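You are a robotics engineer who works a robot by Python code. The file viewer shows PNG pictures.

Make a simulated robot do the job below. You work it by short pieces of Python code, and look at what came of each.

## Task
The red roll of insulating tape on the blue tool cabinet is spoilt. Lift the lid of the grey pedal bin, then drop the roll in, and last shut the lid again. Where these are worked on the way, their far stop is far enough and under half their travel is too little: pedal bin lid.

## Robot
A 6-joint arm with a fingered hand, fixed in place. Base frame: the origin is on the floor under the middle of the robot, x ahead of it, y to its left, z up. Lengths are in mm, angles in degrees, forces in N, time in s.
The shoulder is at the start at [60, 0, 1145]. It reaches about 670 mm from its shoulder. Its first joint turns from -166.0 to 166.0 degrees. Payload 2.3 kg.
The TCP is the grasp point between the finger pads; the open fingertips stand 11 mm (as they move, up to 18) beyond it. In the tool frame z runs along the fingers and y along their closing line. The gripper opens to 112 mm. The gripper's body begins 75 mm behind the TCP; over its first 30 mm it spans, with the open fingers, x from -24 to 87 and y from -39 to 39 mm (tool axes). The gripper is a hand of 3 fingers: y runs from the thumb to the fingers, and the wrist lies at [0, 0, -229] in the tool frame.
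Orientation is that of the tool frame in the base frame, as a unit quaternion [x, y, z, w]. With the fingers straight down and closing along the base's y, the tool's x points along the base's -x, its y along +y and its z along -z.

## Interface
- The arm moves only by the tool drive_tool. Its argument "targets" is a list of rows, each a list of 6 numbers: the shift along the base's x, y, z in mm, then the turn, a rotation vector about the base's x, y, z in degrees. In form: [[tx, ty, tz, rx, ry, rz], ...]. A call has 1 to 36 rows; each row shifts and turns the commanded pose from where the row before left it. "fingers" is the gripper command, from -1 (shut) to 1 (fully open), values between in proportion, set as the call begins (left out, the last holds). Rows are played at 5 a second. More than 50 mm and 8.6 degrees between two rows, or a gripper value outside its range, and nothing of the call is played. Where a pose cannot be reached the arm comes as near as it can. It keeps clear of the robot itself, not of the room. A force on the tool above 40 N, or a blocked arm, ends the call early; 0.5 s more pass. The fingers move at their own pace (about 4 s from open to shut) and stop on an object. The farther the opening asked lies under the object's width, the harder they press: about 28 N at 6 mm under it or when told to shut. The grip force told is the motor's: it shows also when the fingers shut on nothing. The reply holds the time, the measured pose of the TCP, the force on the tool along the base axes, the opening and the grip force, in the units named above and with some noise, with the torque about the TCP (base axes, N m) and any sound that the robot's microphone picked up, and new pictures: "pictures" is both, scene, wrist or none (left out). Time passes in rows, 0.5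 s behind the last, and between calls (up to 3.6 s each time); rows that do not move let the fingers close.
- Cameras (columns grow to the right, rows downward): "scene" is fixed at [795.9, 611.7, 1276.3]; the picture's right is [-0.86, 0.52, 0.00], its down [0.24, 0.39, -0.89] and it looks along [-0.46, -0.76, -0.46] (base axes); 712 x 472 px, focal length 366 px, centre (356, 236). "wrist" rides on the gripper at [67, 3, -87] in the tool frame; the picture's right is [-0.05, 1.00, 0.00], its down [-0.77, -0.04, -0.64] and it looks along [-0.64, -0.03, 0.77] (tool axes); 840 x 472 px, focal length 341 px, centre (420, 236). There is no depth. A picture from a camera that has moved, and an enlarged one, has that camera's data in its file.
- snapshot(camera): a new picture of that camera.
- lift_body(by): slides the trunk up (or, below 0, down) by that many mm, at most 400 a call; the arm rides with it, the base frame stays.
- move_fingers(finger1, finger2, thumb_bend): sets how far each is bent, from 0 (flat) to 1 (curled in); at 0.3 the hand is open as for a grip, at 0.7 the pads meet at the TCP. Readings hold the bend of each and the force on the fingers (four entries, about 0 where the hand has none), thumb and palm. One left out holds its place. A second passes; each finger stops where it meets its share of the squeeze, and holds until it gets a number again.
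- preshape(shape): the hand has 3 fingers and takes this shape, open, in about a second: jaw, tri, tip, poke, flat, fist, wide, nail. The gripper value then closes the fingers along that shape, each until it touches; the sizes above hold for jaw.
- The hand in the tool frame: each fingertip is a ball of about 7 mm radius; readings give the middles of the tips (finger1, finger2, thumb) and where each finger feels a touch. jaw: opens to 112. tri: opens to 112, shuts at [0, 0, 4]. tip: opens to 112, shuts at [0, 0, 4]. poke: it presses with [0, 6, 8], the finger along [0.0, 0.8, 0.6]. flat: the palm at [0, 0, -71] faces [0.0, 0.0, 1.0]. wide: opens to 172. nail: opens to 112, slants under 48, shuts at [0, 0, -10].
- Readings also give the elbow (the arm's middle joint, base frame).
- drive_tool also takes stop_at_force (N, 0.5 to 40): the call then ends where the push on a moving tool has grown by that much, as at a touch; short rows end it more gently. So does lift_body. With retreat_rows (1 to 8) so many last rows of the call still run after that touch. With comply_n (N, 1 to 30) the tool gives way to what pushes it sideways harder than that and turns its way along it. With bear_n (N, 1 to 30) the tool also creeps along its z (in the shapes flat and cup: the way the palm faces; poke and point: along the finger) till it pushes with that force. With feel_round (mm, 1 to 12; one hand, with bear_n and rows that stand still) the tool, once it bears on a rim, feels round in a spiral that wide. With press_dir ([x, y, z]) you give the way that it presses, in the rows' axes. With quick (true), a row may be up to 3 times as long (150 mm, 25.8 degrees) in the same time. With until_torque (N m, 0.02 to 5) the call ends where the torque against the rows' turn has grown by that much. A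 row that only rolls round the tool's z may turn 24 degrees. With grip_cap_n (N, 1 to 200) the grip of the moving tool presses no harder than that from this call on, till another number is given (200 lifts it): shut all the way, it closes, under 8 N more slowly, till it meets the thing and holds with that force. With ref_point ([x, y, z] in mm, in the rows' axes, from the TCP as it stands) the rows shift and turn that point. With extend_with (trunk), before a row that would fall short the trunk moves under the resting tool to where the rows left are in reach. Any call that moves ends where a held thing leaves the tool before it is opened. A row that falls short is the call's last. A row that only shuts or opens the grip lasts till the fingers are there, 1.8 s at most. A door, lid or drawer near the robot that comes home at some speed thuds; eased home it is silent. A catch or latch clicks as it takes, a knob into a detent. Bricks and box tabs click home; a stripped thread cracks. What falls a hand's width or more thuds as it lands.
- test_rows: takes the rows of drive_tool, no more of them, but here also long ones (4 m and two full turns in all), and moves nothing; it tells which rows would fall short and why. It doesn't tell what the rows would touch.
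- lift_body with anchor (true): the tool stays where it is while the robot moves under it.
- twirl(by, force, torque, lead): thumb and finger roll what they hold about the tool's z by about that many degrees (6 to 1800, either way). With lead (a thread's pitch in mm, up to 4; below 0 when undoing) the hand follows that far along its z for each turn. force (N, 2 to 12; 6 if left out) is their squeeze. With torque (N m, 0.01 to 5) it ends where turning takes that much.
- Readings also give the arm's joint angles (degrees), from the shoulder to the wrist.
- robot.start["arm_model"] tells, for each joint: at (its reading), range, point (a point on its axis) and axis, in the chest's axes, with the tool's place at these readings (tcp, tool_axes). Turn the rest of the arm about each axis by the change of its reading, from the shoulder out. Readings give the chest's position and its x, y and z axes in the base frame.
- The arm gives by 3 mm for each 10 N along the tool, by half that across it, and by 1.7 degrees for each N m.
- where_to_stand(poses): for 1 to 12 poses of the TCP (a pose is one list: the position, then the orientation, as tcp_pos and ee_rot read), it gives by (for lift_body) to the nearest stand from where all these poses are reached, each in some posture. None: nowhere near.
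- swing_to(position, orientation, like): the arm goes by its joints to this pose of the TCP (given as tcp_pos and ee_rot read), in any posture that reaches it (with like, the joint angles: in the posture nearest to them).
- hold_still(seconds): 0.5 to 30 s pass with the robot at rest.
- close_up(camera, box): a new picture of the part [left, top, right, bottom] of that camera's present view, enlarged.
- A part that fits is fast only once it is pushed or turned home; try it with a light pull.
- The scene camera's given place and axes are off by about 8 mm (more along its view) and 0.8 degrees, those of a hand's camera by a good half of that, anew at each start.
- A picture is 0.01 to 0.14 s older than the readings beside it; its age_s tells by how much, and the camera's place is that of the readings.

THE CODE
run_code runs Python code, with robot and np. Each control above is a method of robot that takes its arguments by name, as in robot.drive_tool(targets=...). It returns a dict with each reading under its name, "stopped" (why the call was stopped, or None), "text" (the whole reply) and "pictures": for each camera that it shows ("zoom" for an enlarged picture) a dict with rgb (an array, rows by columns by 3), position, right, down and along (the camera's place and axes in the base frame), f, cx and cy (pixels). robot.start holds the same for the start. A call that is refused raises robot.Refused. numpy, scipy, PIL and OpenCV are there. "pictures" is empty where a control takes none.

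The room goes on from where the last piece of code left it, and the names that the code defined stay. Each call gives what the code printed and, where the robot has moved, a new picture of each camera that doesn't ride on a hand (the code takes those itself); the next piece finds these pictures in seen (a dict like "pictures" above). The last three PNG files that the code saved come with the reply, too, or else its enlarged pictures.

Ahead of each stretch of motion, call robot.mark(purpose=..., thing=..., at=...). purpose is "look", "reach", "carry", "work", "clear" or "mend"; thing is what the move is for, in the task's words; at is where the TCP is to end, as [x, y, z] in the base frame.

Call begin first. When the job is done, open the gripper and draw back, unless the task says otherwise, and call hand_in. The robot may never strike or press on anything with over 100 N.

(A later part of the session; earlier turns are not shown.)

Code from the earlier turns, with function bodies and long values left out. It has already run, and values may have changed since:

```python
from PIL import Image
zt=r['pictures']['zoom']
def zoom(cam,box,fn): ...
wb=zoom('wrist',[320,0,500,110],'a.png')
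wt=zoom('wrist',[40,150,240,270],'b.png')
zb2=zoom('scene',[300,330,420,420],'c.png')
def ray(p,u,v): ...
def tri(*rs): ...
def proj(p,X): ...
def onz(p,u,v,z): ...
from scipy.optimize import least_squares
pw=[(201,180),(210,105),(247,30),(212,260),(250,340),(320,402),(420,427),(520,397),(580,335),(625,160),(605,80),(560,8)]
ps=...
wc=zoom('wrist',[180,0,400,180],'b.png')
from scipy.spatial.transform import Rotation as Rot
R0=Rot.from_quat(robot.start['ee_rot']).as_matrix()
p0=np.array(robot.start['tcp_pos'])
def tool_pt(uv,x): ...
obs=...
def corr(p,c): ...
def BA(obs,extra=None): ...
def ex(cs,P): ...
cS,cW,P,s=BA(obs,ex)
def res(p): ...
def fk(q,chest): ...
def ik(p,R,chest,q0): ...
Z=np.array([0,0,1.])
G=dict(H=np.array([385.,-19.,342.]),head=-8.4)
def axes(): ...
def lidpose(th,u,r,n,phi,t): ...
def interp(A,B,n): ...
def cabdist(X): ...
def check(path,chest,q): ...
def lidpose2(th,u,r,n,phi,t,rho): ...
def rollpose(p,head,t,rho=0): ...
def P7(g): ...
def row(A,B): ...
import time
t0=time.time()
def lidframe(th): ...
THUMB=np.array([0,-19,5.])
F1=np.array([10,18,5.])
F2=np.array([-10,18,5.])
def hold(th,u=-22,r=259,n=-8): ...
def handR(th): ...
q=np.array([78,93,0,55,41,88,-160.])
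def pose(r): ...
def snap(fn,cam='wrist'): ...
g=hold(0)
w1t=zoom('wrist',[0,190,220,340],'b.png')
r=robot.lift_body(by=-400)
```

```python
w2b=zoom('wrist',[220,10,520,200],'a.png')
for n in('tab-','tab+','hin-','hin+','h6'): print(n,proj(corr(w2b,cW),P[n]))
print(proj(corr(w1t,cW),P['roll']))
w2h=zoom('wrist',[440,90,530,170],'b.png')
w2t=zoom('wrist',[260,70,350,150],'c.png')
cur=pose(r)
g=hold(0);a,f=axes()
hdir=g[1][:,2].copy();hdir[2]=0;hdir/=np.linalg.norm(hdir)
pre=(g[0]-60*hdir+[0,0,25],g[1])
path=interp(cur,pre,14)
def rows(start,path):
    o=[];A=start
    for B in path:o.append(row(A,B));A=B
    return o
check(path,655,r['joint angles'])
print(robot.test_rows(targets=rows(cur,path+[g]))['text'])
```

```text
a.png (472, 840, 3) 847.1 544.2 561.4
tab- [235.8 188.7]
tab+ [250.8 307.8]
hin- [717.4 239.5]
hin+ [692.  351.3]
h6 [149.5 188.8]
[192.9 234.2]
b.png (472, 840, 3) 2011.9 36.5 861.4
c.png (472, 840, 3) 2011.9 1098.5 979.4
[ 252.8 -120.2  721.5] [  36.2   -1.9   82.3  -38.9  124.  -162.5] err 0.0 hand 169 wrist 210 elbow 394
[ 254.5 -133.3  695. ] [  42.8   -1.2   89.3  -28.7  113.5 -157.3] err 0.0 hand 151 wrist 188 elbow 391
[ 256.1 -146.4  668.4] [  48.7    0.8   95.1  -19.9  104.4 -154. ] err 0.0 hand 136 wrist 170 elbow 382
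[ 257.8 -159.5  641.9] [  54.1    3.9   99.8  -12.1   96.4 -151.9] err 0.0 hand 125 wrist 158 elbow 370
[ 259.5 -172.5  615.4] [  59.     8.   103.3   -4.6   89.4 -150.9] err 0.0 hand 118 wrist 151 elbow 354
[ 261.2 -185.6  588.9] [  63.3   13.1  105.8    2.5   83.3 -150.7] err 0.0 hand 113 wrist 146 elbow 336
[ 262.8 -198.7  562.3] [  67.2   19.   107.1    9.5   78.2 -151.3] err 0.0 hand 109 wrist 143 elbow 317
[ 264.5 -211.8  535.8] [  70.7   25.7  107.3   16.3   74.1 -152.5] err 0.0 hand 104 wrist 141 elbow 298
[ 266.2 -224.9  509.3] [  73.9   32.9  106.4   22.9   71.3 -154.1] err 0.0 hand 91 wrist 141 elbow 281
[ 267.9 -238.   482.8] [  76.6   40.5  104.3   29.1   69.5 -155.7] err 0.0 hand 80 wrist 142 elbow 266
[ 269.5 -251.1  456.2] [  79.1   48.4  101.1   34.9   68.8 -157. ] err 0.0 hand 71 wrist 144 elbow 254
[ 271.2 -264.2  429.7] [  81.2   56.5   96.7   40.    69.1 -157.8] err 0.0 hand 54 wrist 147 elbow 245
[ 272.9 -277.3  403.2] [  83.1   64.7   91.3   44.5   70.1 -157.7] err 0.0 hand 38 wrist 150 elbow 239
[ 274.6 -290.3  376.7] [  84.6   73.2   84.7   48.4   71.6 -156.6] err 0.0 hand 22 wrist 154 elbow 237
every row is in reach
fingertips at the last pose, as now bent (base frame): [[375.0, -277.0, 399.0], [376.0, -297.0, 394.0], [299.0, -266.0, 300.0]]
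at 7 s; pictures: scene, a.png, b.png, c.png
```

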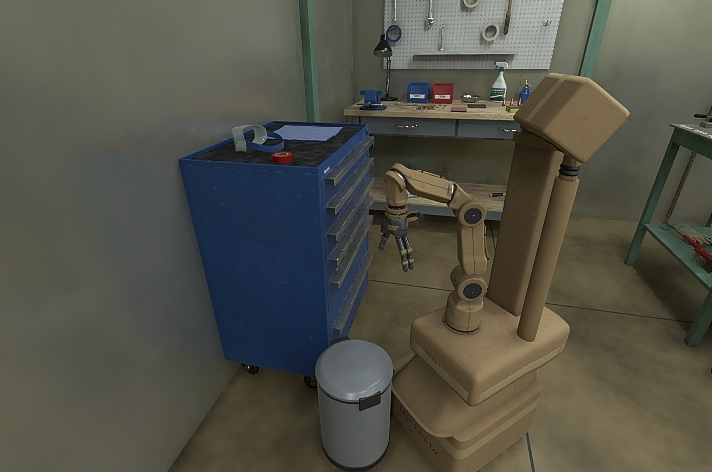

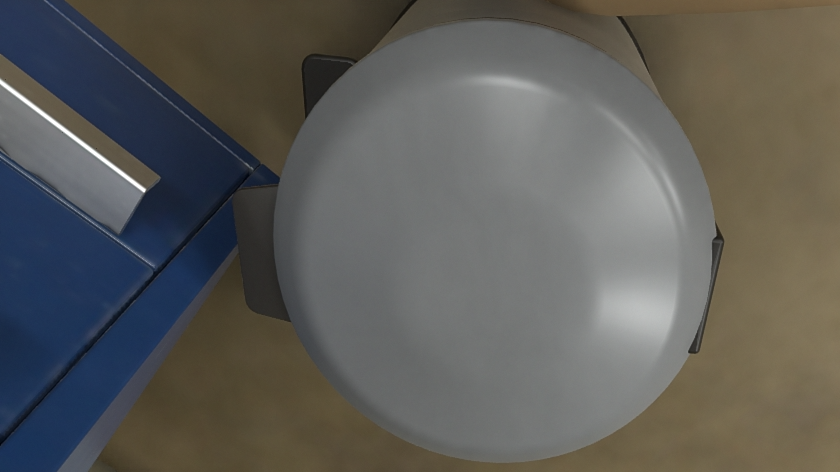

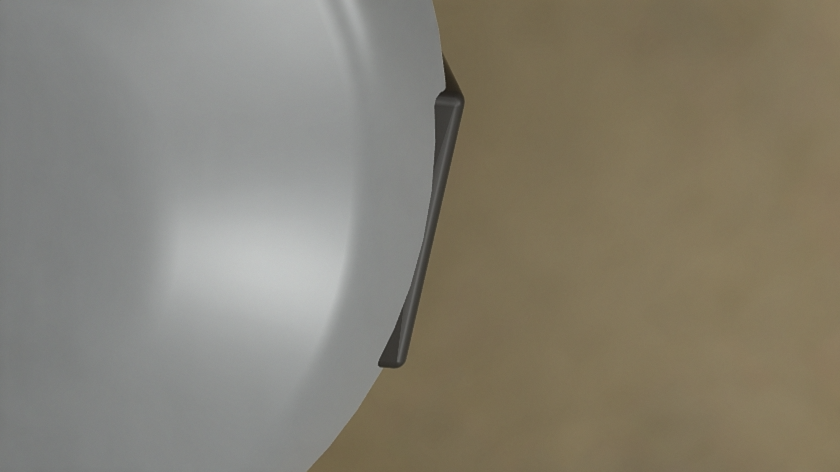

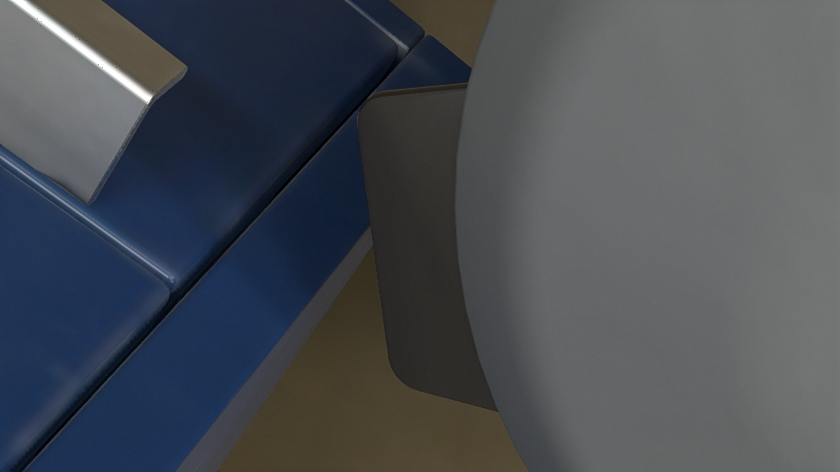

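```python
def ease(A,B,n):
    rv=Rot.from_matrix(B[1]@A[1].T).as_rotvec()
    v=np.minimum(np.minimum(np.arange(n)+1,n-np.arange(n)),3.);S=np.cumsum(v)/v.sum()
    return [(A[0]+(B[0]-A[0])*s,Rot.from_rotvec(rv*s).as_matrix()@A[1]) for s in S]
pre=(g[0]-55*a+[0,0,20],g[1])
path=ease(cur,pre,16)
r=robot.drive_tool(targets=rows(cur,path),fingers=-0.55);print(r['text']);cmd=pre
print(row(pose(r),pre))
w3=snap('a.png')
for n in('tab-','tab+','hin-','hin+','h6'): print(n,proj(corr(w3,cW),P[n]))
z3=zoom('scene',[320,290,440,370],'b.png')
```

```text
t: 10.3
tcp_pos: [278.7, -269.1, 370.1]
ee_rot: [0.649, 0.603, 0.404, 0.226]
ft_force: [-0.9, 0.2, -0.1]
wrist_torque: [0.02, -0.01, -0.01]
grip_width: 26.1
grasp_force: 0.0
shape: jaw
bend: [0.61, 0.61, 0.6]
finger forces: [0.0, 0.0, 0.1, 0.0, 0.1, 0.0]
fingertips: [[10.3, 18.5, 3.3], [-9.2, 19.6, 3.0], [-0.4, -19.6, 2.2]]
joint angles: [83.3, 72.6, 0.0, 90.9, 53.4, 68.9, -161.8]
elbow: [84.6, -227.9, 694.9]
joints allow a turn about the tool's z of: [330.0, -10.0]
trunk travel left (down, up): [-10.0, 580.0]
chest position: [-0.4, 0.6, 655.2]
chest axes: [[1.0, 0.0, 0.001], [0.0, 1.0, 0.0001], [-0.001, -0.0001, 1.0]]
[-0.23584155797362882, 0.8942229227054668, 1.5700200833484814, 0.05269262520383052, 0.19580544945657846, -0.14087598572273768]
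tab- [423.1 200.5]
tab+ [494.9 167.6]
hin- [  240.  -1553.3]
hin+ [ 476. -766.]
h6 [429.8 286.4]
b.png (472, 712, 3) 2161.6 214.4 -318.6
at 10 s; pictures: scene, a.png, b.png
```

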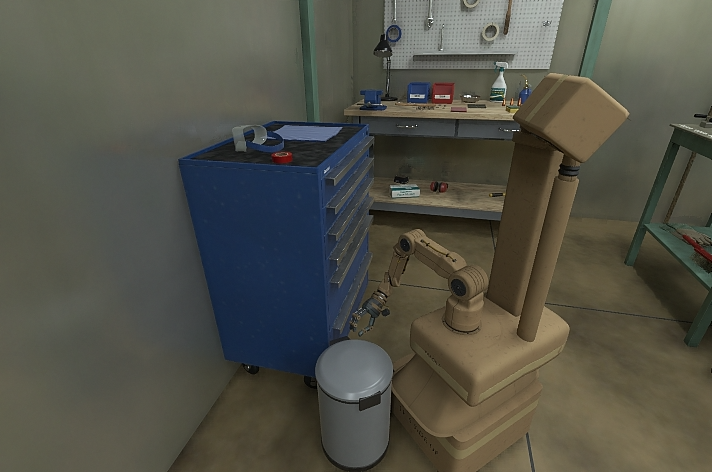

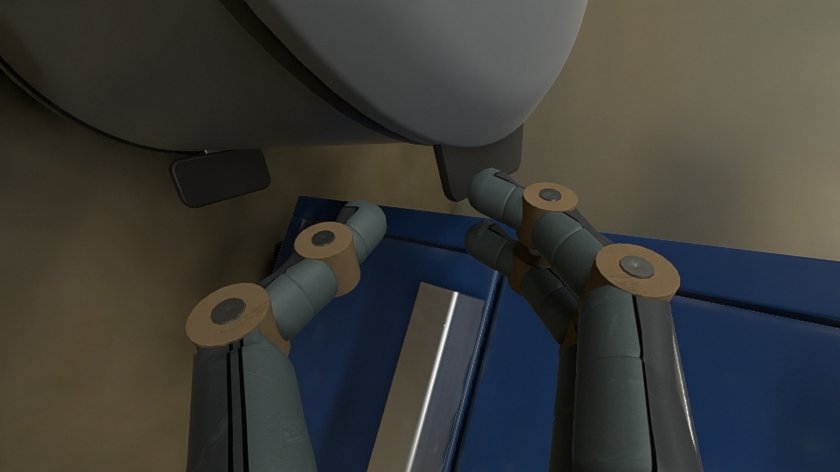

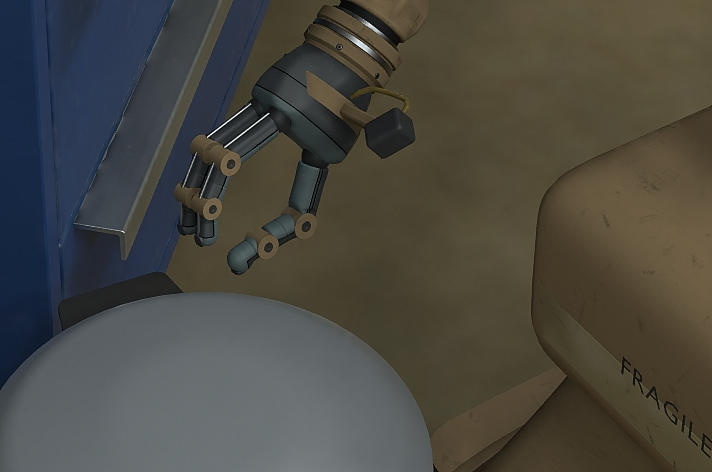

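```python
w3z=zoom('wrist',[320,110,580,310],'a.png')
im=w3z['rgb'].astype(float)/255;Image.fromarray((np.clip(im*1.8,0,1)**0.8*255).astype('uint8')).save('a.png')
r3=r
```

```text
a.png (472, 840, 3) 804.8 349.2 297.4
at 10 s; pictures: a.png
```

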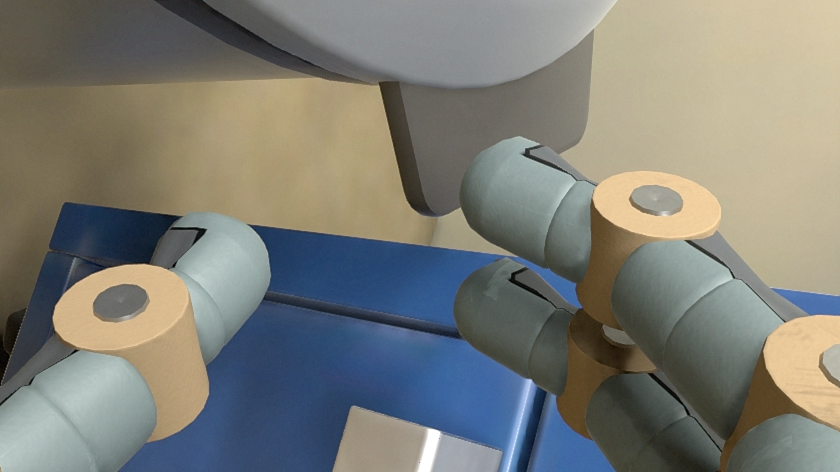

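```python
obs['tab-']=[('w',wb,(164,114)),('w',w2t,(355,99)),('w',w3z,(429,222)),('s',z3,(163,270))]
obs['tab+']=[('w',wb,(168,248)),('w',w2t,(392,383)),('w',w3z,(587,140)),('s',z3,(57,301))]
obs['h6']+=[('w',w2t,(147,100)),('w',w3z,(435,429)),('s',z3,(124,233))]
obs['hin-']+=[('w',w2h,(459,100))];obs['hin+']+=[('w',w2h,(400,364))]
obs['roll']+=[('w',w1t,(194,233))]
obs['cb']=[('w',w2t,(428,36)),('w',wc,(566,84))]
obs['hb']=[('w',w2t,(187,69)),('w',w3z,(352,406)),('s',z3,(126,260))]
del obs['cb']
p3,R3=pose(r3)
tips3=[p3+R3@np.array(t) for t in r3['fingertips']]
print([proj(corr(w3z,cW),t) for t in tips3],[proj(corr(z3,cS),t) for t in tips3])
cS,cW,P,s=BA(obs,ex)
print(np.round(cS,2).tolist(),np.round(cW,2).tolist(),s.cost)
for n in P: print(n,P[n],[np.round(proj(corr(p,cW if k=='w' else cS),P[n])-uv,1).tolist() for k,p,uv in obs[n]])
print([proj(corr(w3z,cW),t) for t in tips3],[proj(corr(z3,cS),t) for t in tips3])
```

```text
[array([462.7, 188.9]), array([464.5, 302.7]), array([190. , 268.6])] [array([208.2, 225.4]), array([190.3, 213. ]), array([237.8, 248. ])]
[-1.04, -1.83, 8.2, 0.38, -0.59, 0.35] [-2.91, 1.65, -1.37, 0.05, 0.06, 0.18] 6.4894535092770536
tab- [ 311.9 -280.6  359. ] [[0.7, 0.9], [-0.2, 0.2], [-0.9, 0.3], [0.1, -0.3]]
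tab+ [ 379.2 -290.6  359.1] [[0.3, -1.9], [0.1, 2.7], [-1.0, -0.2], [-0.1, -0.3]]
hin- [349.2 -16.4 366.5] [[1.2, -0.5], [0.1, 0.0], [-1.6, 0.8]]
hin+ [415.5 -26.1 365.8] [[1.7, -1.3], [0.4, 0.2], [-3.4, 2.8]]
roll [ 413.5 -490.   982.1] [[1.0, 0.1], [0.6, 1.1], [-1.6, 2.1]]
cc [ 370.3 -320.9  973.9] [[1.2, -2.4], [-0.7, -0.5]]
h1 [ 313.  -331.3  930.1] [[-0.6, -1.6], [0.9, -0.3]]
h2 [ 312.9 -331.4  835. ] [[0.1, 1.0], [1.0, 0.2]]
h3 [ 312.9 -331.3  742.1] [[0.5, -0.1], [-0.2, -0.2]]
h4 [ 313.  -331.3  647.7] [[0.4, -0.6], [-0.4, -0.3]]
h5 [ 313.  -331.2  556.4] [[-0.7, 0.0], [0.2, 0.2]]
h6 [ 312.3 -331.2  350.1] [[-0.1, 0.1], [-1.3, -0.7], [2.7, 0.5], [-0.5, -0.0], [-0.9, -0.1]]
hb [ 311.4 -330.2  328.1] [[-1.3, -0.4], [0.5, -0.6], [0.1, 0.2]]
[array([486.2, 174.2]), array([485.8, 288.4]), array([214.9, 254.5])] [array([206.9, 242.9]), array([188.9, 230.3]), array([236.7, 265.6])]
at 10 s; pictures: none, as the robot has not moved
```

```python
def ex2(cs,P):
    o=ex(cs,P)
    for t,uv in zip(tips3,[(505,188),(497,305),(218,263)]): o+=list((proj(corr(w3z,cs['w']),t)-uv)/14)
    for t,uv in zip(tips3,[(206,239),(187,228),(238,264)]): o+=list((proj(corr(z3,cs['s']),t)-uv)/3)
    return o
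cS,cW,P,s=BA(obs,ex2)
print(np.round(cS,2).tolist(),np.round(cW,2).tolist(),s.cost)
for n in P: print(n,P[n])
pw2=[(274,230),(305,120),(356,61),(490,18),(640,78),(700,165),(688,352),(600,440),(500,463),(400,438),(291,321)]
def res(p):
    o=[]
    for Pp,pts in((corr(wb,cW),pw),(corr(zb2,cS),ps),(corr(w2b,cW),pw2)):
        for u,v in pts:
            X=onz(Pp,u,v,p[2]);o.append(np.hypot(X[0]-p[0],X[1]-p[1])-p[3])
    return o
s=least_squares(res,[350,-130,340,120]);print(s.x,s.fun);C=s.x[:2]
tm=(P['tab-']+P['tab+'])/2;hm=(P['hin-']+P['hin+'])/2
print('tab r',np.linalg.norm(tm[:2]-C),'hinge r',np.linalg.norm(hm[:2]-C),'head',np.degrees(np.arctan2(*(hm-tm)[[1,0]]))-90)
o,d=ray(corr(w3z,cW),150,82);d2=d[:2]/np.linalg.norm(d[:2]);e=C-o[:2];print('wall r',abs(e[0]*d2[1]-e[1]*d2[0]))
def oncyl(p,u,v,R):
    o,d=ray(p,u,v);e=o[:2]-C;A=d[:2]@d[:2];B=e@d[:2];D=B*B-A*(e@e-R*R)
    return o+d*(-B-np.sqrt(max(D,0)))/A
print('lid lower edge',[oncyl(corr(w3z,cW),*uv,s.x[3]) for uv in[(204,0),(280,50),(340,74)]])
print('band lower edge',[oncyl(corr(w3z,cW),*uv,s.x[3]-1) for uv in[(156,0),(250,54),(320,78)]])
print('scene lid lower edge',oncyl(corr(zb2,cS),320,377,s.x[3]),oncyl(corr(zb2,cS),320,389,s.x[3]),oncyl(corr(zb2,cS),357,426,130))
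```

```text
[-1.08, -1.41, 9.6, 0.32, -0.59, 0.34] [-3.86, 0.51, 0.9, 0.06, 0.19, 0.14] 8.316509292499696
tab- [ 312.3 -279.9  357.9]
tab+ [ 379.4 -289.9  357.8]
hin- [349.2 -16.4 364.9]
hin+ [415.4 -25.9 364.3]
roll [ 413.9 -488.6  980.3]
cc [ 370.5 -320.4  972.2]
h1 [ 313.4 -330.5  928.7]
h2 [ 313.4 -330.7  833.7]
h3 [ 313.4 -330.6  740.8]
h4 [ 313.5 -330.5  646.5]
h5 [ 313.5 -330.4  555.2]
h6 [ 312.8 -330.3  349. ]
hb [ 311.9 -329.2  327.2]
[ 366.  -142.1  358.6  125.2] [-1.3 -0.2 -0.2 -0.7  0.9  1.2  0.7  0.7 -1.3  0.4  1.2  2.3 -0.9  0.8
  1.   1.4 -0.2 -1.7  0.1 -1.3  0.8  1.4 -0.4 -1.5 -0.8 -0.3  0.6  0.4
 -0.1 -0.6 -2.  -0.2  0.1 -0.2 -0.4]
tab r 144.25664063892143 hinge r 121.98952258336071 head -7.87431927385218
wall r 120.92112714985967
lid lower edge [array([ 279.7, -232.9,  353.4]), array([ 291.5, -242.8,  353. ]), array([ 301.7, -249.5,  354.4])]
band lower edge [array([ 280.4, -232.2,  343. ]), array([ 294.7, -243.8,  343.2]), array([ 307.7, -251.8,  344.6])]
scene lid lower edge [431.6 -35.4 351.9] [431.8 -35.5 342.1] [415.8 -22.  315.5]
at 10 s; pictures: none, as the robot has not moved
```

```python
G.update(H=np.array([383.6,-20.3,353.]),head=-8.2)
THUMB=np.array([-0.4,-19.6,2.2])
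off=cmd[0]-pose(r)[0]
def wo(g): return (g[0]+off,g[1])
A=wo(hold(0,u=-54,r=259,n=-12));B=wo(hold(0,u=-21,r=258.5,n=-12))
print(cmd[0],A[0],B[0])
path=interp(cmd,A,2)+interp(A,B,4)
robot.mark(purpose='reach',thing='pedal bin lid',at=[float(v) for v in B[0]])
r=robot.drive_tool(targets=rows(cmd,path),stop_at_force=4);print(r['text']);cmd=B
w4=snap('a.png')
def bright(p,fn):
    im=p['rgb'].astype(float)/255;Image.fromarray((np.clip(im*1.6,0,1)**0.8*255).astype('uint8')).save(fn)
w4z=zoom('wrist',[280,110,580,310],'b.png');bright(w4z,'b.png')
```

```text
[ 278.5 -268.2  371.7] [ 303.  -271.4  359.2] [ 335.8 -275.6  359.2]
t: 13.1
tcp_pos: [337.8, -277.7, 358.5]
ee_rot: [0.649, 0.604, 0.404, 0.225]
ft_force: [-0.1, -0.7, 0.6]
wrist_torque: [0.02, 0.0, -0.03]
grip_width: 26.1
grasp_force: 0.1
shape: jaw
bend: [0.61, 0.61, 0.6]
finger forces: [0.0, 0.0, 0.0, 0.0, 0.1, 0.0]
fingertips: [[10.3, 18.5, 3.3], [-9.2, 19.6, 3.0], [-0.4, -19.6, 2.2]]
joint angles: [73.4, 77.8, 0.0, 80.7, 60.0, 66.5, -154.4]
elbow: [125.2, -218.8, 673.6]
joints allow a turn about the tool's z of: [320.0, -10.0]
trunk travel left (down, up): [-10.0, 580.0]
chest position: [-0.2, 0.6, 655.2]
chest axes: [[1.0, 0.0, 0.0008], [0.0, 1.0, 0.0], [-0.0008, 0.0, 1.0]]
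b.png (472, 840, 3) 804.8 396.4 297.4
at 13 s; pictures: scene, a.png, b.png
```

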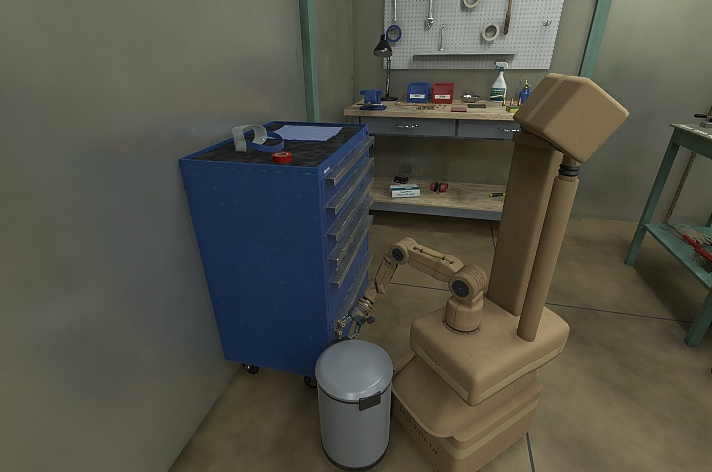

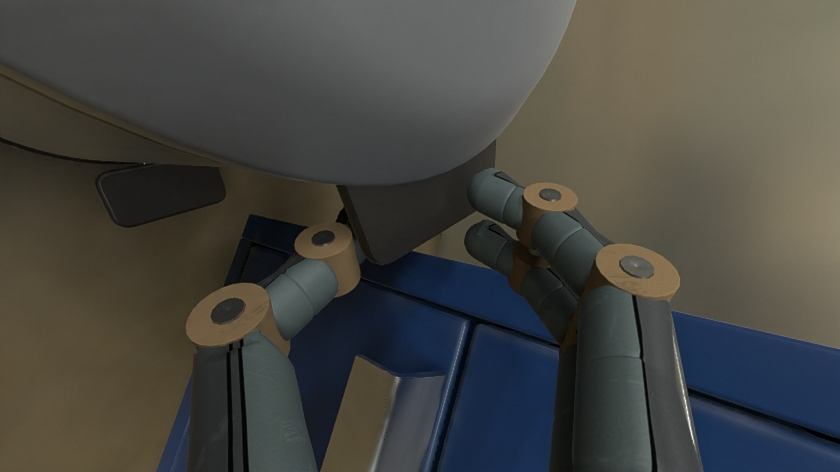

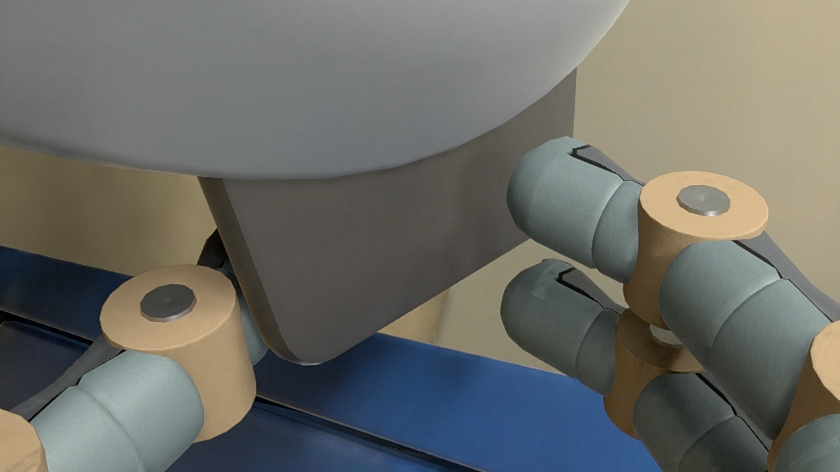

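```python
off=np.array([-1,1.5,1.])
robot.mark(purpose='work',thing='pedal bin lid',at=[float(v) for v in hold(85)[0]])
ths=[1,2.5,5,8,12,16,20,24,28,32,36,39,40]
path=[wo(hold(t,u=-21,r=257.5,n=-12+min(t,5))) for t in ths]
r=robot.drive_tool(targets=rows(cmd,path));print(r['text']);cmd=path[-1]
w5=snap('a.png')
w5z=zoom('wrist',[280,110,580,310],'b.png');bright(w5z,'b.png')
z5=zoom('scene',[270,250,450,420],'c.png')
def tabpts(th): return [G['H']+lidframe(th)@np.array([u,267.5,5]) for u in(-34,34)]
print([proj(corr(w5z,cW),t) for t in tabpts(40)],[proj(corr(w4z,cW),t) for t in tabpts(0)])
```

```text
t: 16.1
tcp_pos: [345.0, -206.3, 526.2]
ee_rot: [0.458, 0.842, 0.202, 0.202]
ft_force: [-0.4, -0.8, -0.5]
wrist_torque: [0.02, -0.02, 0.03]
grip_width: 24.6
grasp_force: 0.1
shape: jaw
bend: [0.61, 0.61, 0.61]
finger forces: [0.0, 0.1, 0.0, 0.0, 0.9, 0.0]
fingertips: [[10.3, 18.5, 3.3], [-9.2, 19.6, 3.0], [0.0, -19.6, 4.4]]
touch: [-, -, [2.7, -19.2, -9.7]]
joint angles: [55.7, 25.7, 0.0, 110.7, 35.4, 51.2, -138.4]
elbow: [131.7, -105.3, 848.6]
joints allow a turn about the tool's z of: [310.0, -30.0]
trunk travel left (down, up): [-10.0, 580.0]
chest position: [-0.1, 0.8, 655.2]
chest axes: [[1.0, 0.0, 0.0007], [0.0, 1.0, -0.0003], [-0.0007, 0.0003, 1.0]]
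b.png (472, 840, 3) 804.8 396.4 297.4
c.png (472, 712, 3) 1017.2 344.9 -38.9
[array([250.4, 329.3]), array([540.5, 368.1])] [array([292.5, 400.3]), array([571.1, 227.6])]
at 16 s; pictures: scene, a.png, b.png, c.png
```

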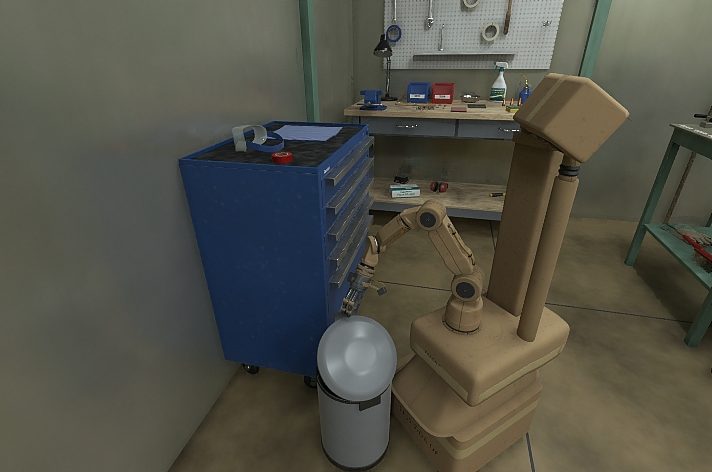

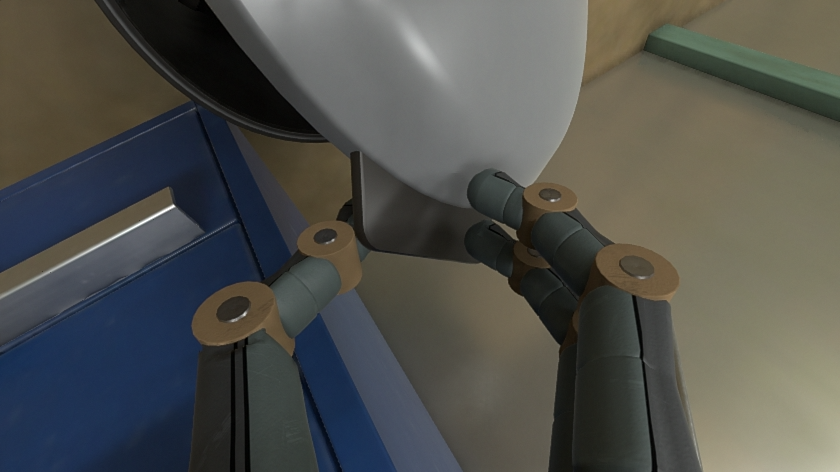

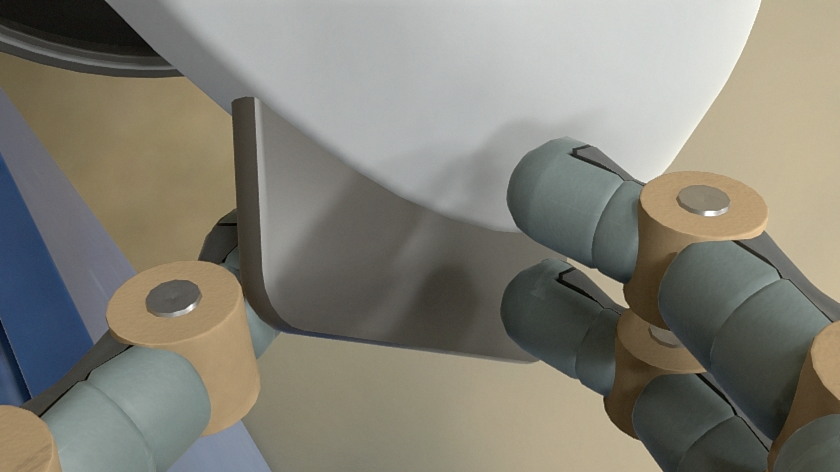

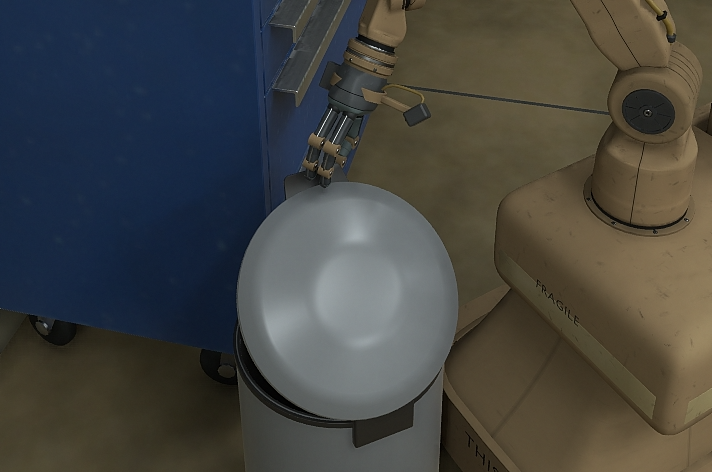

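```python
ths=[42,45,49,53,57,61,65,68,70]
path=[wo(hold(t,u=-20,r=256.5,n=-7)) for t in ths]
r=robot.drive_tool(targets=rows(cmd,path));print(r['text']);cmd=path[-1]
w6z=zoom('wrist',[280,110,580,310],'b.png');bright(w6z,'b.png')
z6=zoom('scene',[270,230,470,420],'c.png')
print([proj(corr(w6z,cW),t) for t in tabpts(70)])
```

```text
t: 18.4
tcp_pos: [360.5, -93.9, 595.9]
ee_rot: [0.272, 0.946, 0.034, 0.171]
ft_force: [-0.4, -0.4, -0.1]
wrist_torque: [0.01, 0.01, 0.0]
grip_width: 25.2
grasp_force: 0.1
shape: jaw
bend: [0.61, 0.61, 0.61]
finger forces: [0.0, 0.0, 0.0, 0.0, 0.3, 0.0]
fingertips: [[10.3, 18.5, 3.3], [-9.2, 19.6, 3.0], [-0.3, -20.7, 3.3]]
joint angles: [21.4, 2.1, 0.0, 115.8, -4.9, 50.3, -97.6]
elbow: [95.2, -17.0, 883.8]
joints allow a turn about the tool's z of: [270.0, -70.0]
trunk travel left (down, up): [-10.0, 580.0]
chest position: [-0.6, -1.0, 655.5]
chest axes: [[1.0, 0.0, 0.0007], [0.0, 1.0, -0.0009], [-0.0007, 0.0009, 1.0]]
b.png (472, 840, 3) 804.8 396.4 297.4
c.png (472, 712, 3) 910.2 321.2 14.9
[array([277.2, 295.6]), array([480.1, 460.3])]
at 18 s; pictures: scene, b.png, c.png
```

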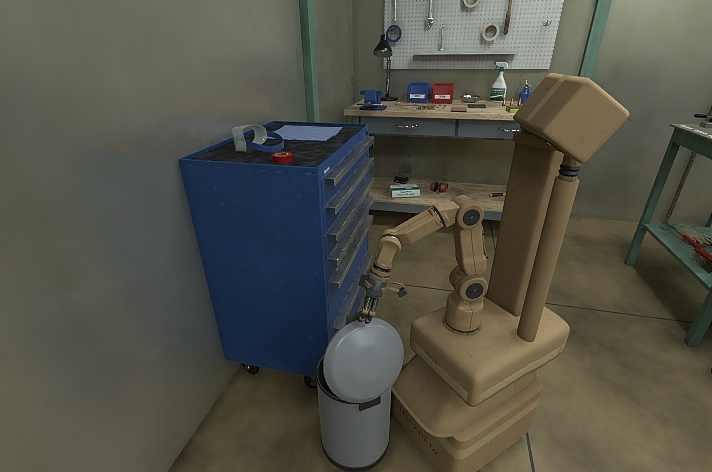

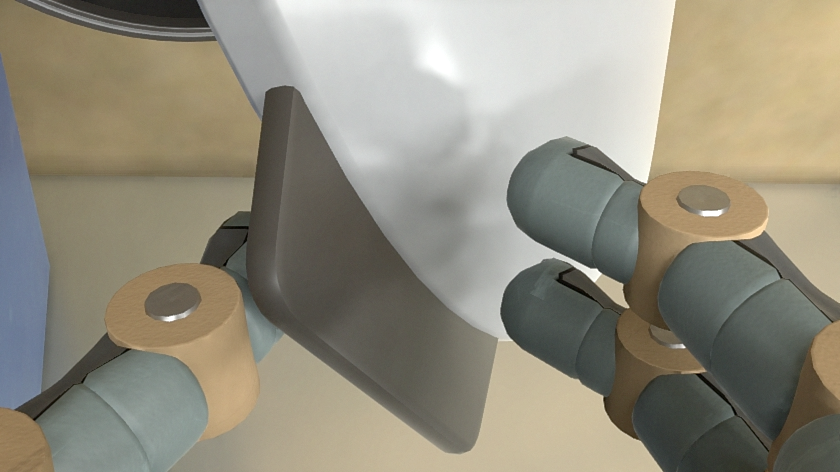

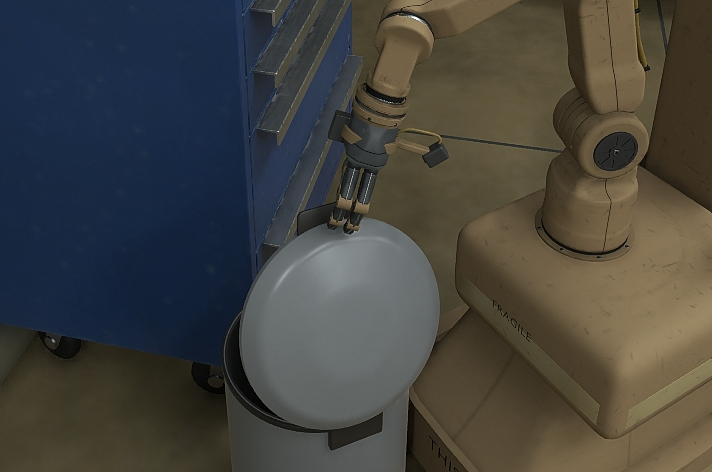

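```python
ths=list(np.arange(72,99,2.))
path=[wo(hold(t,u=-20,r=256.5,n=-7)) for t in ths]
r=robot.drive_tool(targets=rows(cmd,path),stop_at_force=2.5);print(r['text']);cmd=path[-1]
def thumb_state(r):
    p,R=pose(r);a,f=axes();d=p+R@THUMB-G['H']
    return np.degrees(np.arctan2(d[2],d@f)+7/257),np.hypot(d[2],d@f),d@a
print(thumb_state(r))
w7z=zoom('wrist',[280,110,580,310],'b.png');bright(w7z,'b.png')
z7=zoom('scene',[270,250,470,440],'c.png')
print([proj(corr(w7z,cW),t) for t in tabpts(thumb_state(r)[0])])
```

```text
t: 23.9
tcp_pos: [370.4, 20.9, 607.8]
ee_rot: [0.095, 0.98, -0.115, 0.13]
ft_force: [0.1, -3.0, -0.7]
wrist_torque: [-0.01, 0.01, 0.0]
grip_width: 26.5
grasp_force: 0.1
shape: jaw
bend: [0.61, 0.61, 0.6]
finger forces: [0.0, 0.1, 0.0, 0.0, 2.4, 0.0]
fingertips: [[10.3, 18.5, 3.3], [-9.2, 19.6, 3.0], [0.0, -21.7, 3.2]]
touch: [-, -, [0.6, -16.0, 3.6]]
joint angles: [-16.8, 8.4, 0.0, 104.8, -40.0, 69.8, -71.8]
elbow: [120.5, 19.3, 877.1]
joints allow a turn about the tool's z of: [240.0, -100.0]
trunk travel left (down, up): [-10.0, 580.0]
chest position: [-0.6, -1.0, 655.5]
chest axes: [[1.0, 0.0, 0.0006], [0.0, 1.0, -0.001], [-0.0006, 0.001, 1.0]]
stopped in row 14: the force on the tool changed by as much as was asked; the commanded pose now lies on the row's line, as far along as the tool got
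(np.float64(95.85369103790308), np.float64(257.5013209349615), np.float64(-19.49414627933299))
b.png (472, 840, 3) 804.8 396.4 297.4
c.png (472, 712, 3) 910.2 321.2 -34.8
[array([335.1, 269.5]), array([403.5, 492.1])]
at 24 s; pictures: scene, b.png, c.png
```

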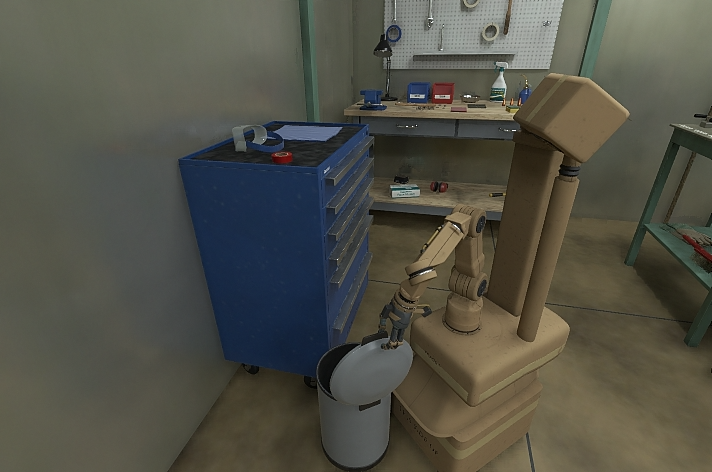

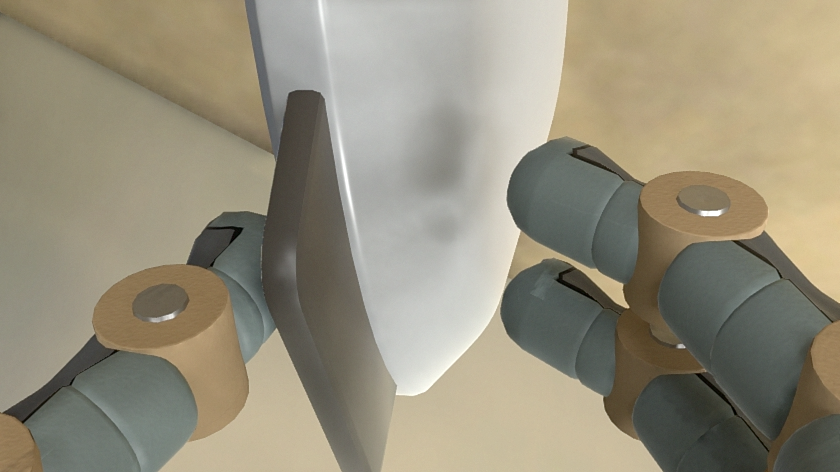

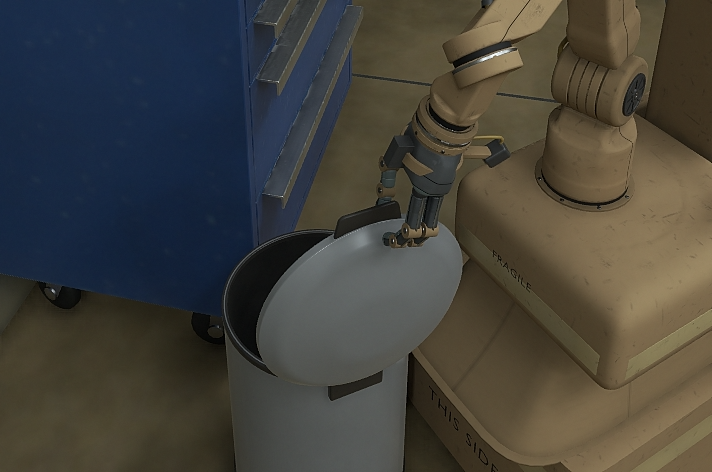

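```python
open_pose=pose(r)
cmd=pose(r);L=lidframe(95)
p1=cmd[0]-4*L[:,2];p2=cmd[0]-8*L[:,2]+[0,0,4];
path=[(p1,cmd[1]),(p2,cmd[1])]+[(p2+np.array([0,-0.15,1])*d,cmd[1]) for d in(8,20,36,50)]
robot.mark(purpose='clear',thing='pedal bin lid',at=[float(v) for v in path[-1][0]])
r=robot.drive_tool(targets=rows(cmd,path),fingers=0.65);print(r['text']);cmd=path[-1]
w8=snap('a.png')
print([proj(corr(w8,cW),t) for t in tabpts(95)])
# roll size
ptop={id(wt):[(227,210),(245,176),(285,168),(360,187),(425,233),(454,288),(440,319),(400,329),(330,315),(250,260)],id(w1t):[(77,192),(95,168),(130,162),(200,180),(275,226),(305,275),(290,294),(255,299),(190,287),(110,241)],id(zt):[(313,288),(340,275),(375,271),(416,281),(395,294),(352,298)]}
def res(p):
    o=[]
    for Pp,c in((wt,cW),(w1t,cW),(zt,cS)):
        for u,v in ptop[id(Pp)]:
            X=onz(corr(Pp,c),u,v,p[2]);o.append(np.hypot(X[0]-p[0],X[1]-p[1])-p[3])
    return o
s=least_squares(res,[414,-488,980,30]);print(s.x,s.fun);RC=s.x
def res(p):
    o=[]
    for Pp,c,pts in((wt,cW,[(335,134),(400,150),(465,197),(490,250)]),(w1t,cW,[(180,124),(250,140),(320,185),(345,228)]),(zt,cS,[(352,328),(390,325)])):
        for u,v in pts:
            X=onz(corr(Pp,c),u,v,p[0]);o.append(np.hypot(X[0]-RC[0],X[1]-RC[1])-RC[3])
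    return o
s=least_squares(res,[960]);print(s.x,s.fun)
print('strap',[onz(corr(wt,cW),*uv,s.x[0]+3) for uv in[(5,181),(90,260),(121,355),(90,425)]])
```

```text
t: 26.3
tcp_pos: [368.2, 6.2, 660.7]
ee_rot: [0.095, 0.98, -0.115, 0.13]
ft_force: [-1.3, 0.2, 0.2]
wrist_torque: [0.02, -0.05, 0.01]
grip_width: 92.6
grasp_force: 0.0
shape: jaw
bend: [0.37, 0.37, 0.38]
finger forces: [0.0, 0.0, 0.1, 0.1, 0.1, 0.1]
fingertips: [[9.8, 52.5, 5.4], [-9.1, 53.4, 5.0], [-0.5, -54.0, 4.1]]
joint angles: [-13.7, 5.2, 0.0, 94.2, -42.8, 84.8, -85.3]
elbow: [110.0, 8.3, 878.3]
joints allow a turn about the tool's z of: [250.0, -80.0]
trunk travel left (down, up): [-10.0, 580.0]
chest position: [-0.6, -0.8, 655.5]
chest axes: [[1.0, 0.0, 0.0006], [0.0, 1.0, -0.0012], [-0.0006, 0.0012, 1.0]]
[array([455.5,  97.7]), array([460.2, 218.4])]
[ 413.8 -487.9  981.    31. ] [ 0.3  0.3 -0.4 -1.1 -1.3 -0.2  0.8  0.7  1.   0.8 -0.6  0.4  1.2  0.1
 -0.7  0.6  0.4 -0.9 -1.8 -2.7  0.3 -0.   1.8 -0.2  0.9  0.3]
[962.3] [ 0.2  0.7  0.5  0.3  1.4  1.9  1.4  1.  -1.  -1.4]
strap [array([ 392.6, -595.4,  965.3]), array([ 423.7, -591. ,  965.3]), array([ 463.9, -610. ,  965.3]), array([ 495.7, -645.1,  965.3])]
at 26 s; pictures: scene, a.png
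```

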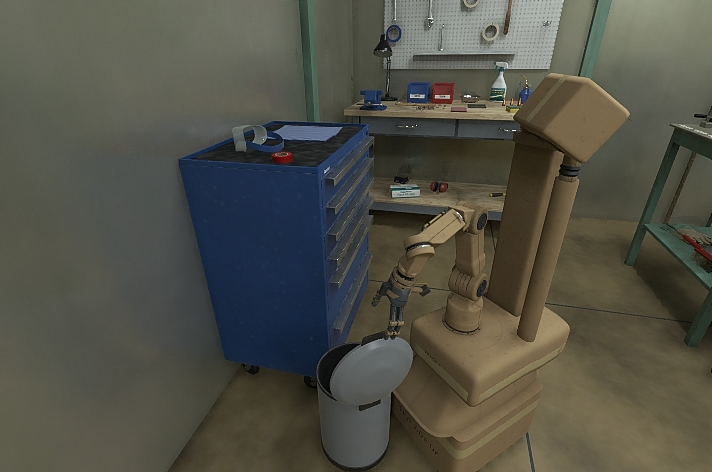

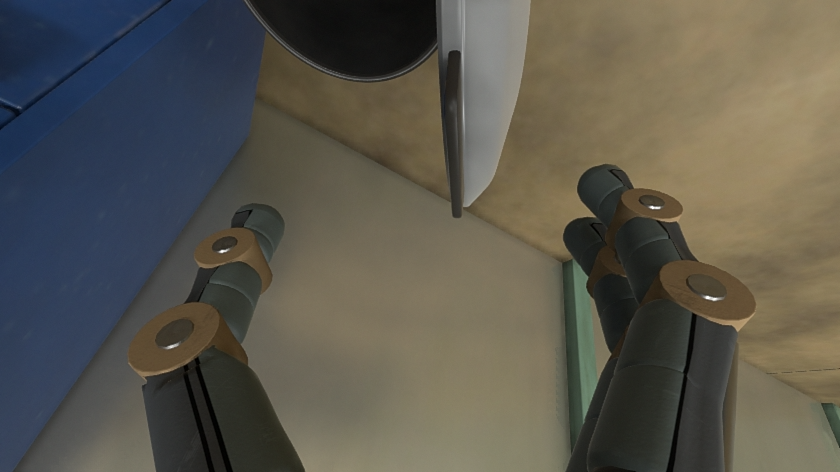

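```python
def rollgrasp(c,zmat,t=48,rho=4,head=-54):
    _,R=rollpose([0,0,0],head,t,rho)
    th=R@np.array([0,-38,4.]);f1=R@np.array([10,37.5,4.5]);f2=R@np.array([-10,37.5,4.5])
    mid=(th+0.65*f2+0.35*f1)/2
    p=np.array([c[0]-mid[0],c[1]-mid[1],zmat+9-f2[2]])
    print('tips',p+th,p+f1,p+f2)
    return p,R
for rho in(-3,3): gr=rollgrasp(RC,962.3,rho=rho)
for t in(47,48,49,50): print(t,ik(*rollgrasp(RC,962.3,t,3),1055,[54,70,0,40,0,40,80]))
def jpath(qa,qb,chest,n,A=None,B=None):
    v=np.minimum(np.minimum(np.arange(n)+1,n-np.arange(n)),3.);S=np.cumsum(v)/v.sum()
    return [fk(np.array(qa)+(np.array(qb)-qa)*s,chest)[:2] for s in S]
gr=rollgrasp(RC,962.3,49,3)
preR=(gr[0]-45*gr[1][:,2]+[0,0,25],gr[1])
up=(cmd[0]+[0,0,400],cmd[1])
qa=ik(*up,1055,r['joint angles'])[0];qb=ik(*preR,1055,[54,50,0,50,0,40,80])[0]
path=jpath(qa,qb,1055,31)
check(path[::3],1055,qa)
rw=np.array(rows(up,path));print(np.linalg.norm(rw[:,:3],axis=1).max(),np.linalg.norm(rw[:,3:],axis=1).max())
```

```text
tips [ 444.1 -465.3  976.1] [ 389.2 -517.1  986.1] [ 380.5 -506.9  971.3]
tips [ 445.5 -467.5  982. ] [ 386.7 -515.7  986.1] [ 379.7 -504.2  971.3]
tips [ 445.5 -467.5  981.8] [ 386.7 -515.8  985.9] [ 379.6 -504.1  971.3]
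47 (array([ 54.1,  64. ,   0. ,  31. , -11.3,  44.1,  81.3]), np.float64(3.4174109407892934e-13))
tips [ 445.5 -467.5  982. ] [ 386.7 -515.7  986.1] [ 379.7 -504.2  971.3]
48 (array([54.1, 61.8,  0. , 36.3, -9.9, 39.3, 82.6]), np.float64(9.880825317741304e-13))
tips [ 445.5 -467.4  982.1] [ 386.6 -515.6  986.4] [ 379.7 -504.4  971.3]
49 (array([54.1, 60.1,  0. , 40.5, -8.8, 35.2, 83.7]), np.float64(2.629611791609861e-13))
tips [ 445.4 -467.4  982.3] [ 386.5 -515.5  986.6] [ 379.8 -504.5  971.3]
50 (array([54.1, 58.7,  0. , 44. , -7.8, 31.5, 84.7]), np.float64(4.702128592745799e-13))
tips [ 445.5 -467.4  982.1] [ 386.6 -515.6  986.4] [ 379.7 -504.4  971.3]
[ 372.5    2.9 1062. ] [-13.3   5.3  93.5 -42.8  85.  -83.4] err 0.0 hand 302 wrist 491 elbow 523
[ 397.3  -21.2 1058.5] [ -7.    8.9  90.2 -39.7  80.3 -67.9] err 0.0 hand 276 wrist 466 elbow 511
[ 422.7  -54.5 1054.6] [  0.   12.9  86.4 -36.1  75.  -50.4] err 0.0 hand 246 wrist 435 elbow 495
[ 444.   -94.2 1051. ] [  7.1  16.9  82.7 -32.5  69.7 -32.8] err 0.0 hand 215 wrist 403 elbow 477
[ 459.9 -139.8 1047.7] [ 14.2  20.9  79.  -28.9  64.4 -15.3] err 0.0 hand 184 wrist 369 elbow 458
[ 469.2 -190.6 1044.9] [ 21.2  24.9  75.2 -25.3  59.1   2.2] err 0.0 hand 152 wrist 336 elbow 438
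[ 470.4 -245.6 1042.5] [ 28.3  28.9  71.5 -21.7  53.8  19.7] err 0.0 hand 120 wrist 303 elbow 417
[ 462.6 -303.3 1040.6] [ 35.3  32.9  67.7 -18.1  48.5  37.2] err 0.0 hand 80 wrist 274 elbow 397
[ 445.  -362.4 1039.2] [ 42.4  36.9  64.  -14.5  43.2  54.7] err 0.0 hand 56 wrist 251 elbow 378
[ 416.9 -421.  1038.2] [ 49.5  40.9  60.2 -10.9  37.9  72.2] err 0.0 hand 43 wrist 235 elbow 362
[ 392.3 -458.8 1037.8] [54.2 43.5 57.7 -8.5 34.4 83.9] err 0.0 hand 45 wrist 225 elbow 353
22.393488616816732 7.847315388502764
at 26 s; pictures: none, as the robot has not moved
```

```python
gr=rollgrasp(RC,962.3,48,-4)
preR=(gr[0]-40*gr[1][:,2]+[0,0,25],gr[1])
robot.mark(purpose='reach',thing='red roll of insulating tape',at=[float(v) for v in gr[0]])
r=robot.lift_body(by=400);print(r['stopped'],r['tcp_pos'],r['chest position'])
up=pose(r);ch=r['chest position'][2]
qa=ik(*up,ch,r['joint angles'])[0];qb=ik(*preR,ch,[54,50,0,50,0,40,80])[0]
path=jpath(qa,qb,ch,30)
tr=robot.test_rows(targets=rows(up,path+[gr]))['text'];print(tr)
if tr.startswith('every'):
    r=robot.drive_tool(targets=rows(up,path));print(r['text']);cmd=path[-1]
    print(row(pose(r),cmd))
    w9=snap('a.png');z9=zoom('scene',[230,105,350,185],'b.png');r9=r
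    print(proj(corr(w9,cW),RC[:3]))
```

```text
tips [ 443.8 -464.9  975.1] [ 389.6 -517.3  986.1] [ 380.7 -507.3  971.3]
None [368.8, 7.7, 1059.1] [-0.3, 1.2, 1055.0]
every row is in reach
fingertips at the last pose, as now bent (base frame): [[378.0, -528.0, 989.0], [369.0, -518.0, 974.0], [456.0, -455.0, 976.0]]
t: 38.7
tcp_pos: [393.6, -461.0, 1032.7]
ee_rot: [0.829, -0.383, 0.357, 0.199]
ft_force: [-0.3, -0.7, -0.3]
wrist_torque: [-0.03, -0.02, 0.0]
grip_width: 92.6
grasp_force: 0.1
shape: jaw
bend: [0.37, 0.37, 0.38]
finger forces: [0.0, 0.0, 0.0, 0.0, 0.1, 0.0]
fingertips: [[9.8, 52.5, 5.4], [-9.1, 53.4, 5.0], [-0.5, -54.0, 4.1]]
joint angles: [54.1, 46.6, 0.0, 52.9, -9.4, 37.6, 75.7]
elbow: [171.6, -153.5, 1191.3]
joints allow a turn about the tool's z of: [90.0, -250.0]
trunk travel left (down, up): [-410.0, 180.0]
chest position: [-0.2, -0.3, 1054.5]
chest axes: [[1.0, 0.0, 0.0005], [0.0, 1.0, 0.0], [-0.0005, 0.0, 1.0]]
[1.3495498987875862, -1.166446384238725, -1.1543109906958762, 0.3292768503824644, -0.07277866766543419, -0.29315891579456105]
b.png (472, 712, 3) 2161.6 745.4 772.9
[423.4 177.3]
at 39 s; pictures: scene, a.png, b.png
```

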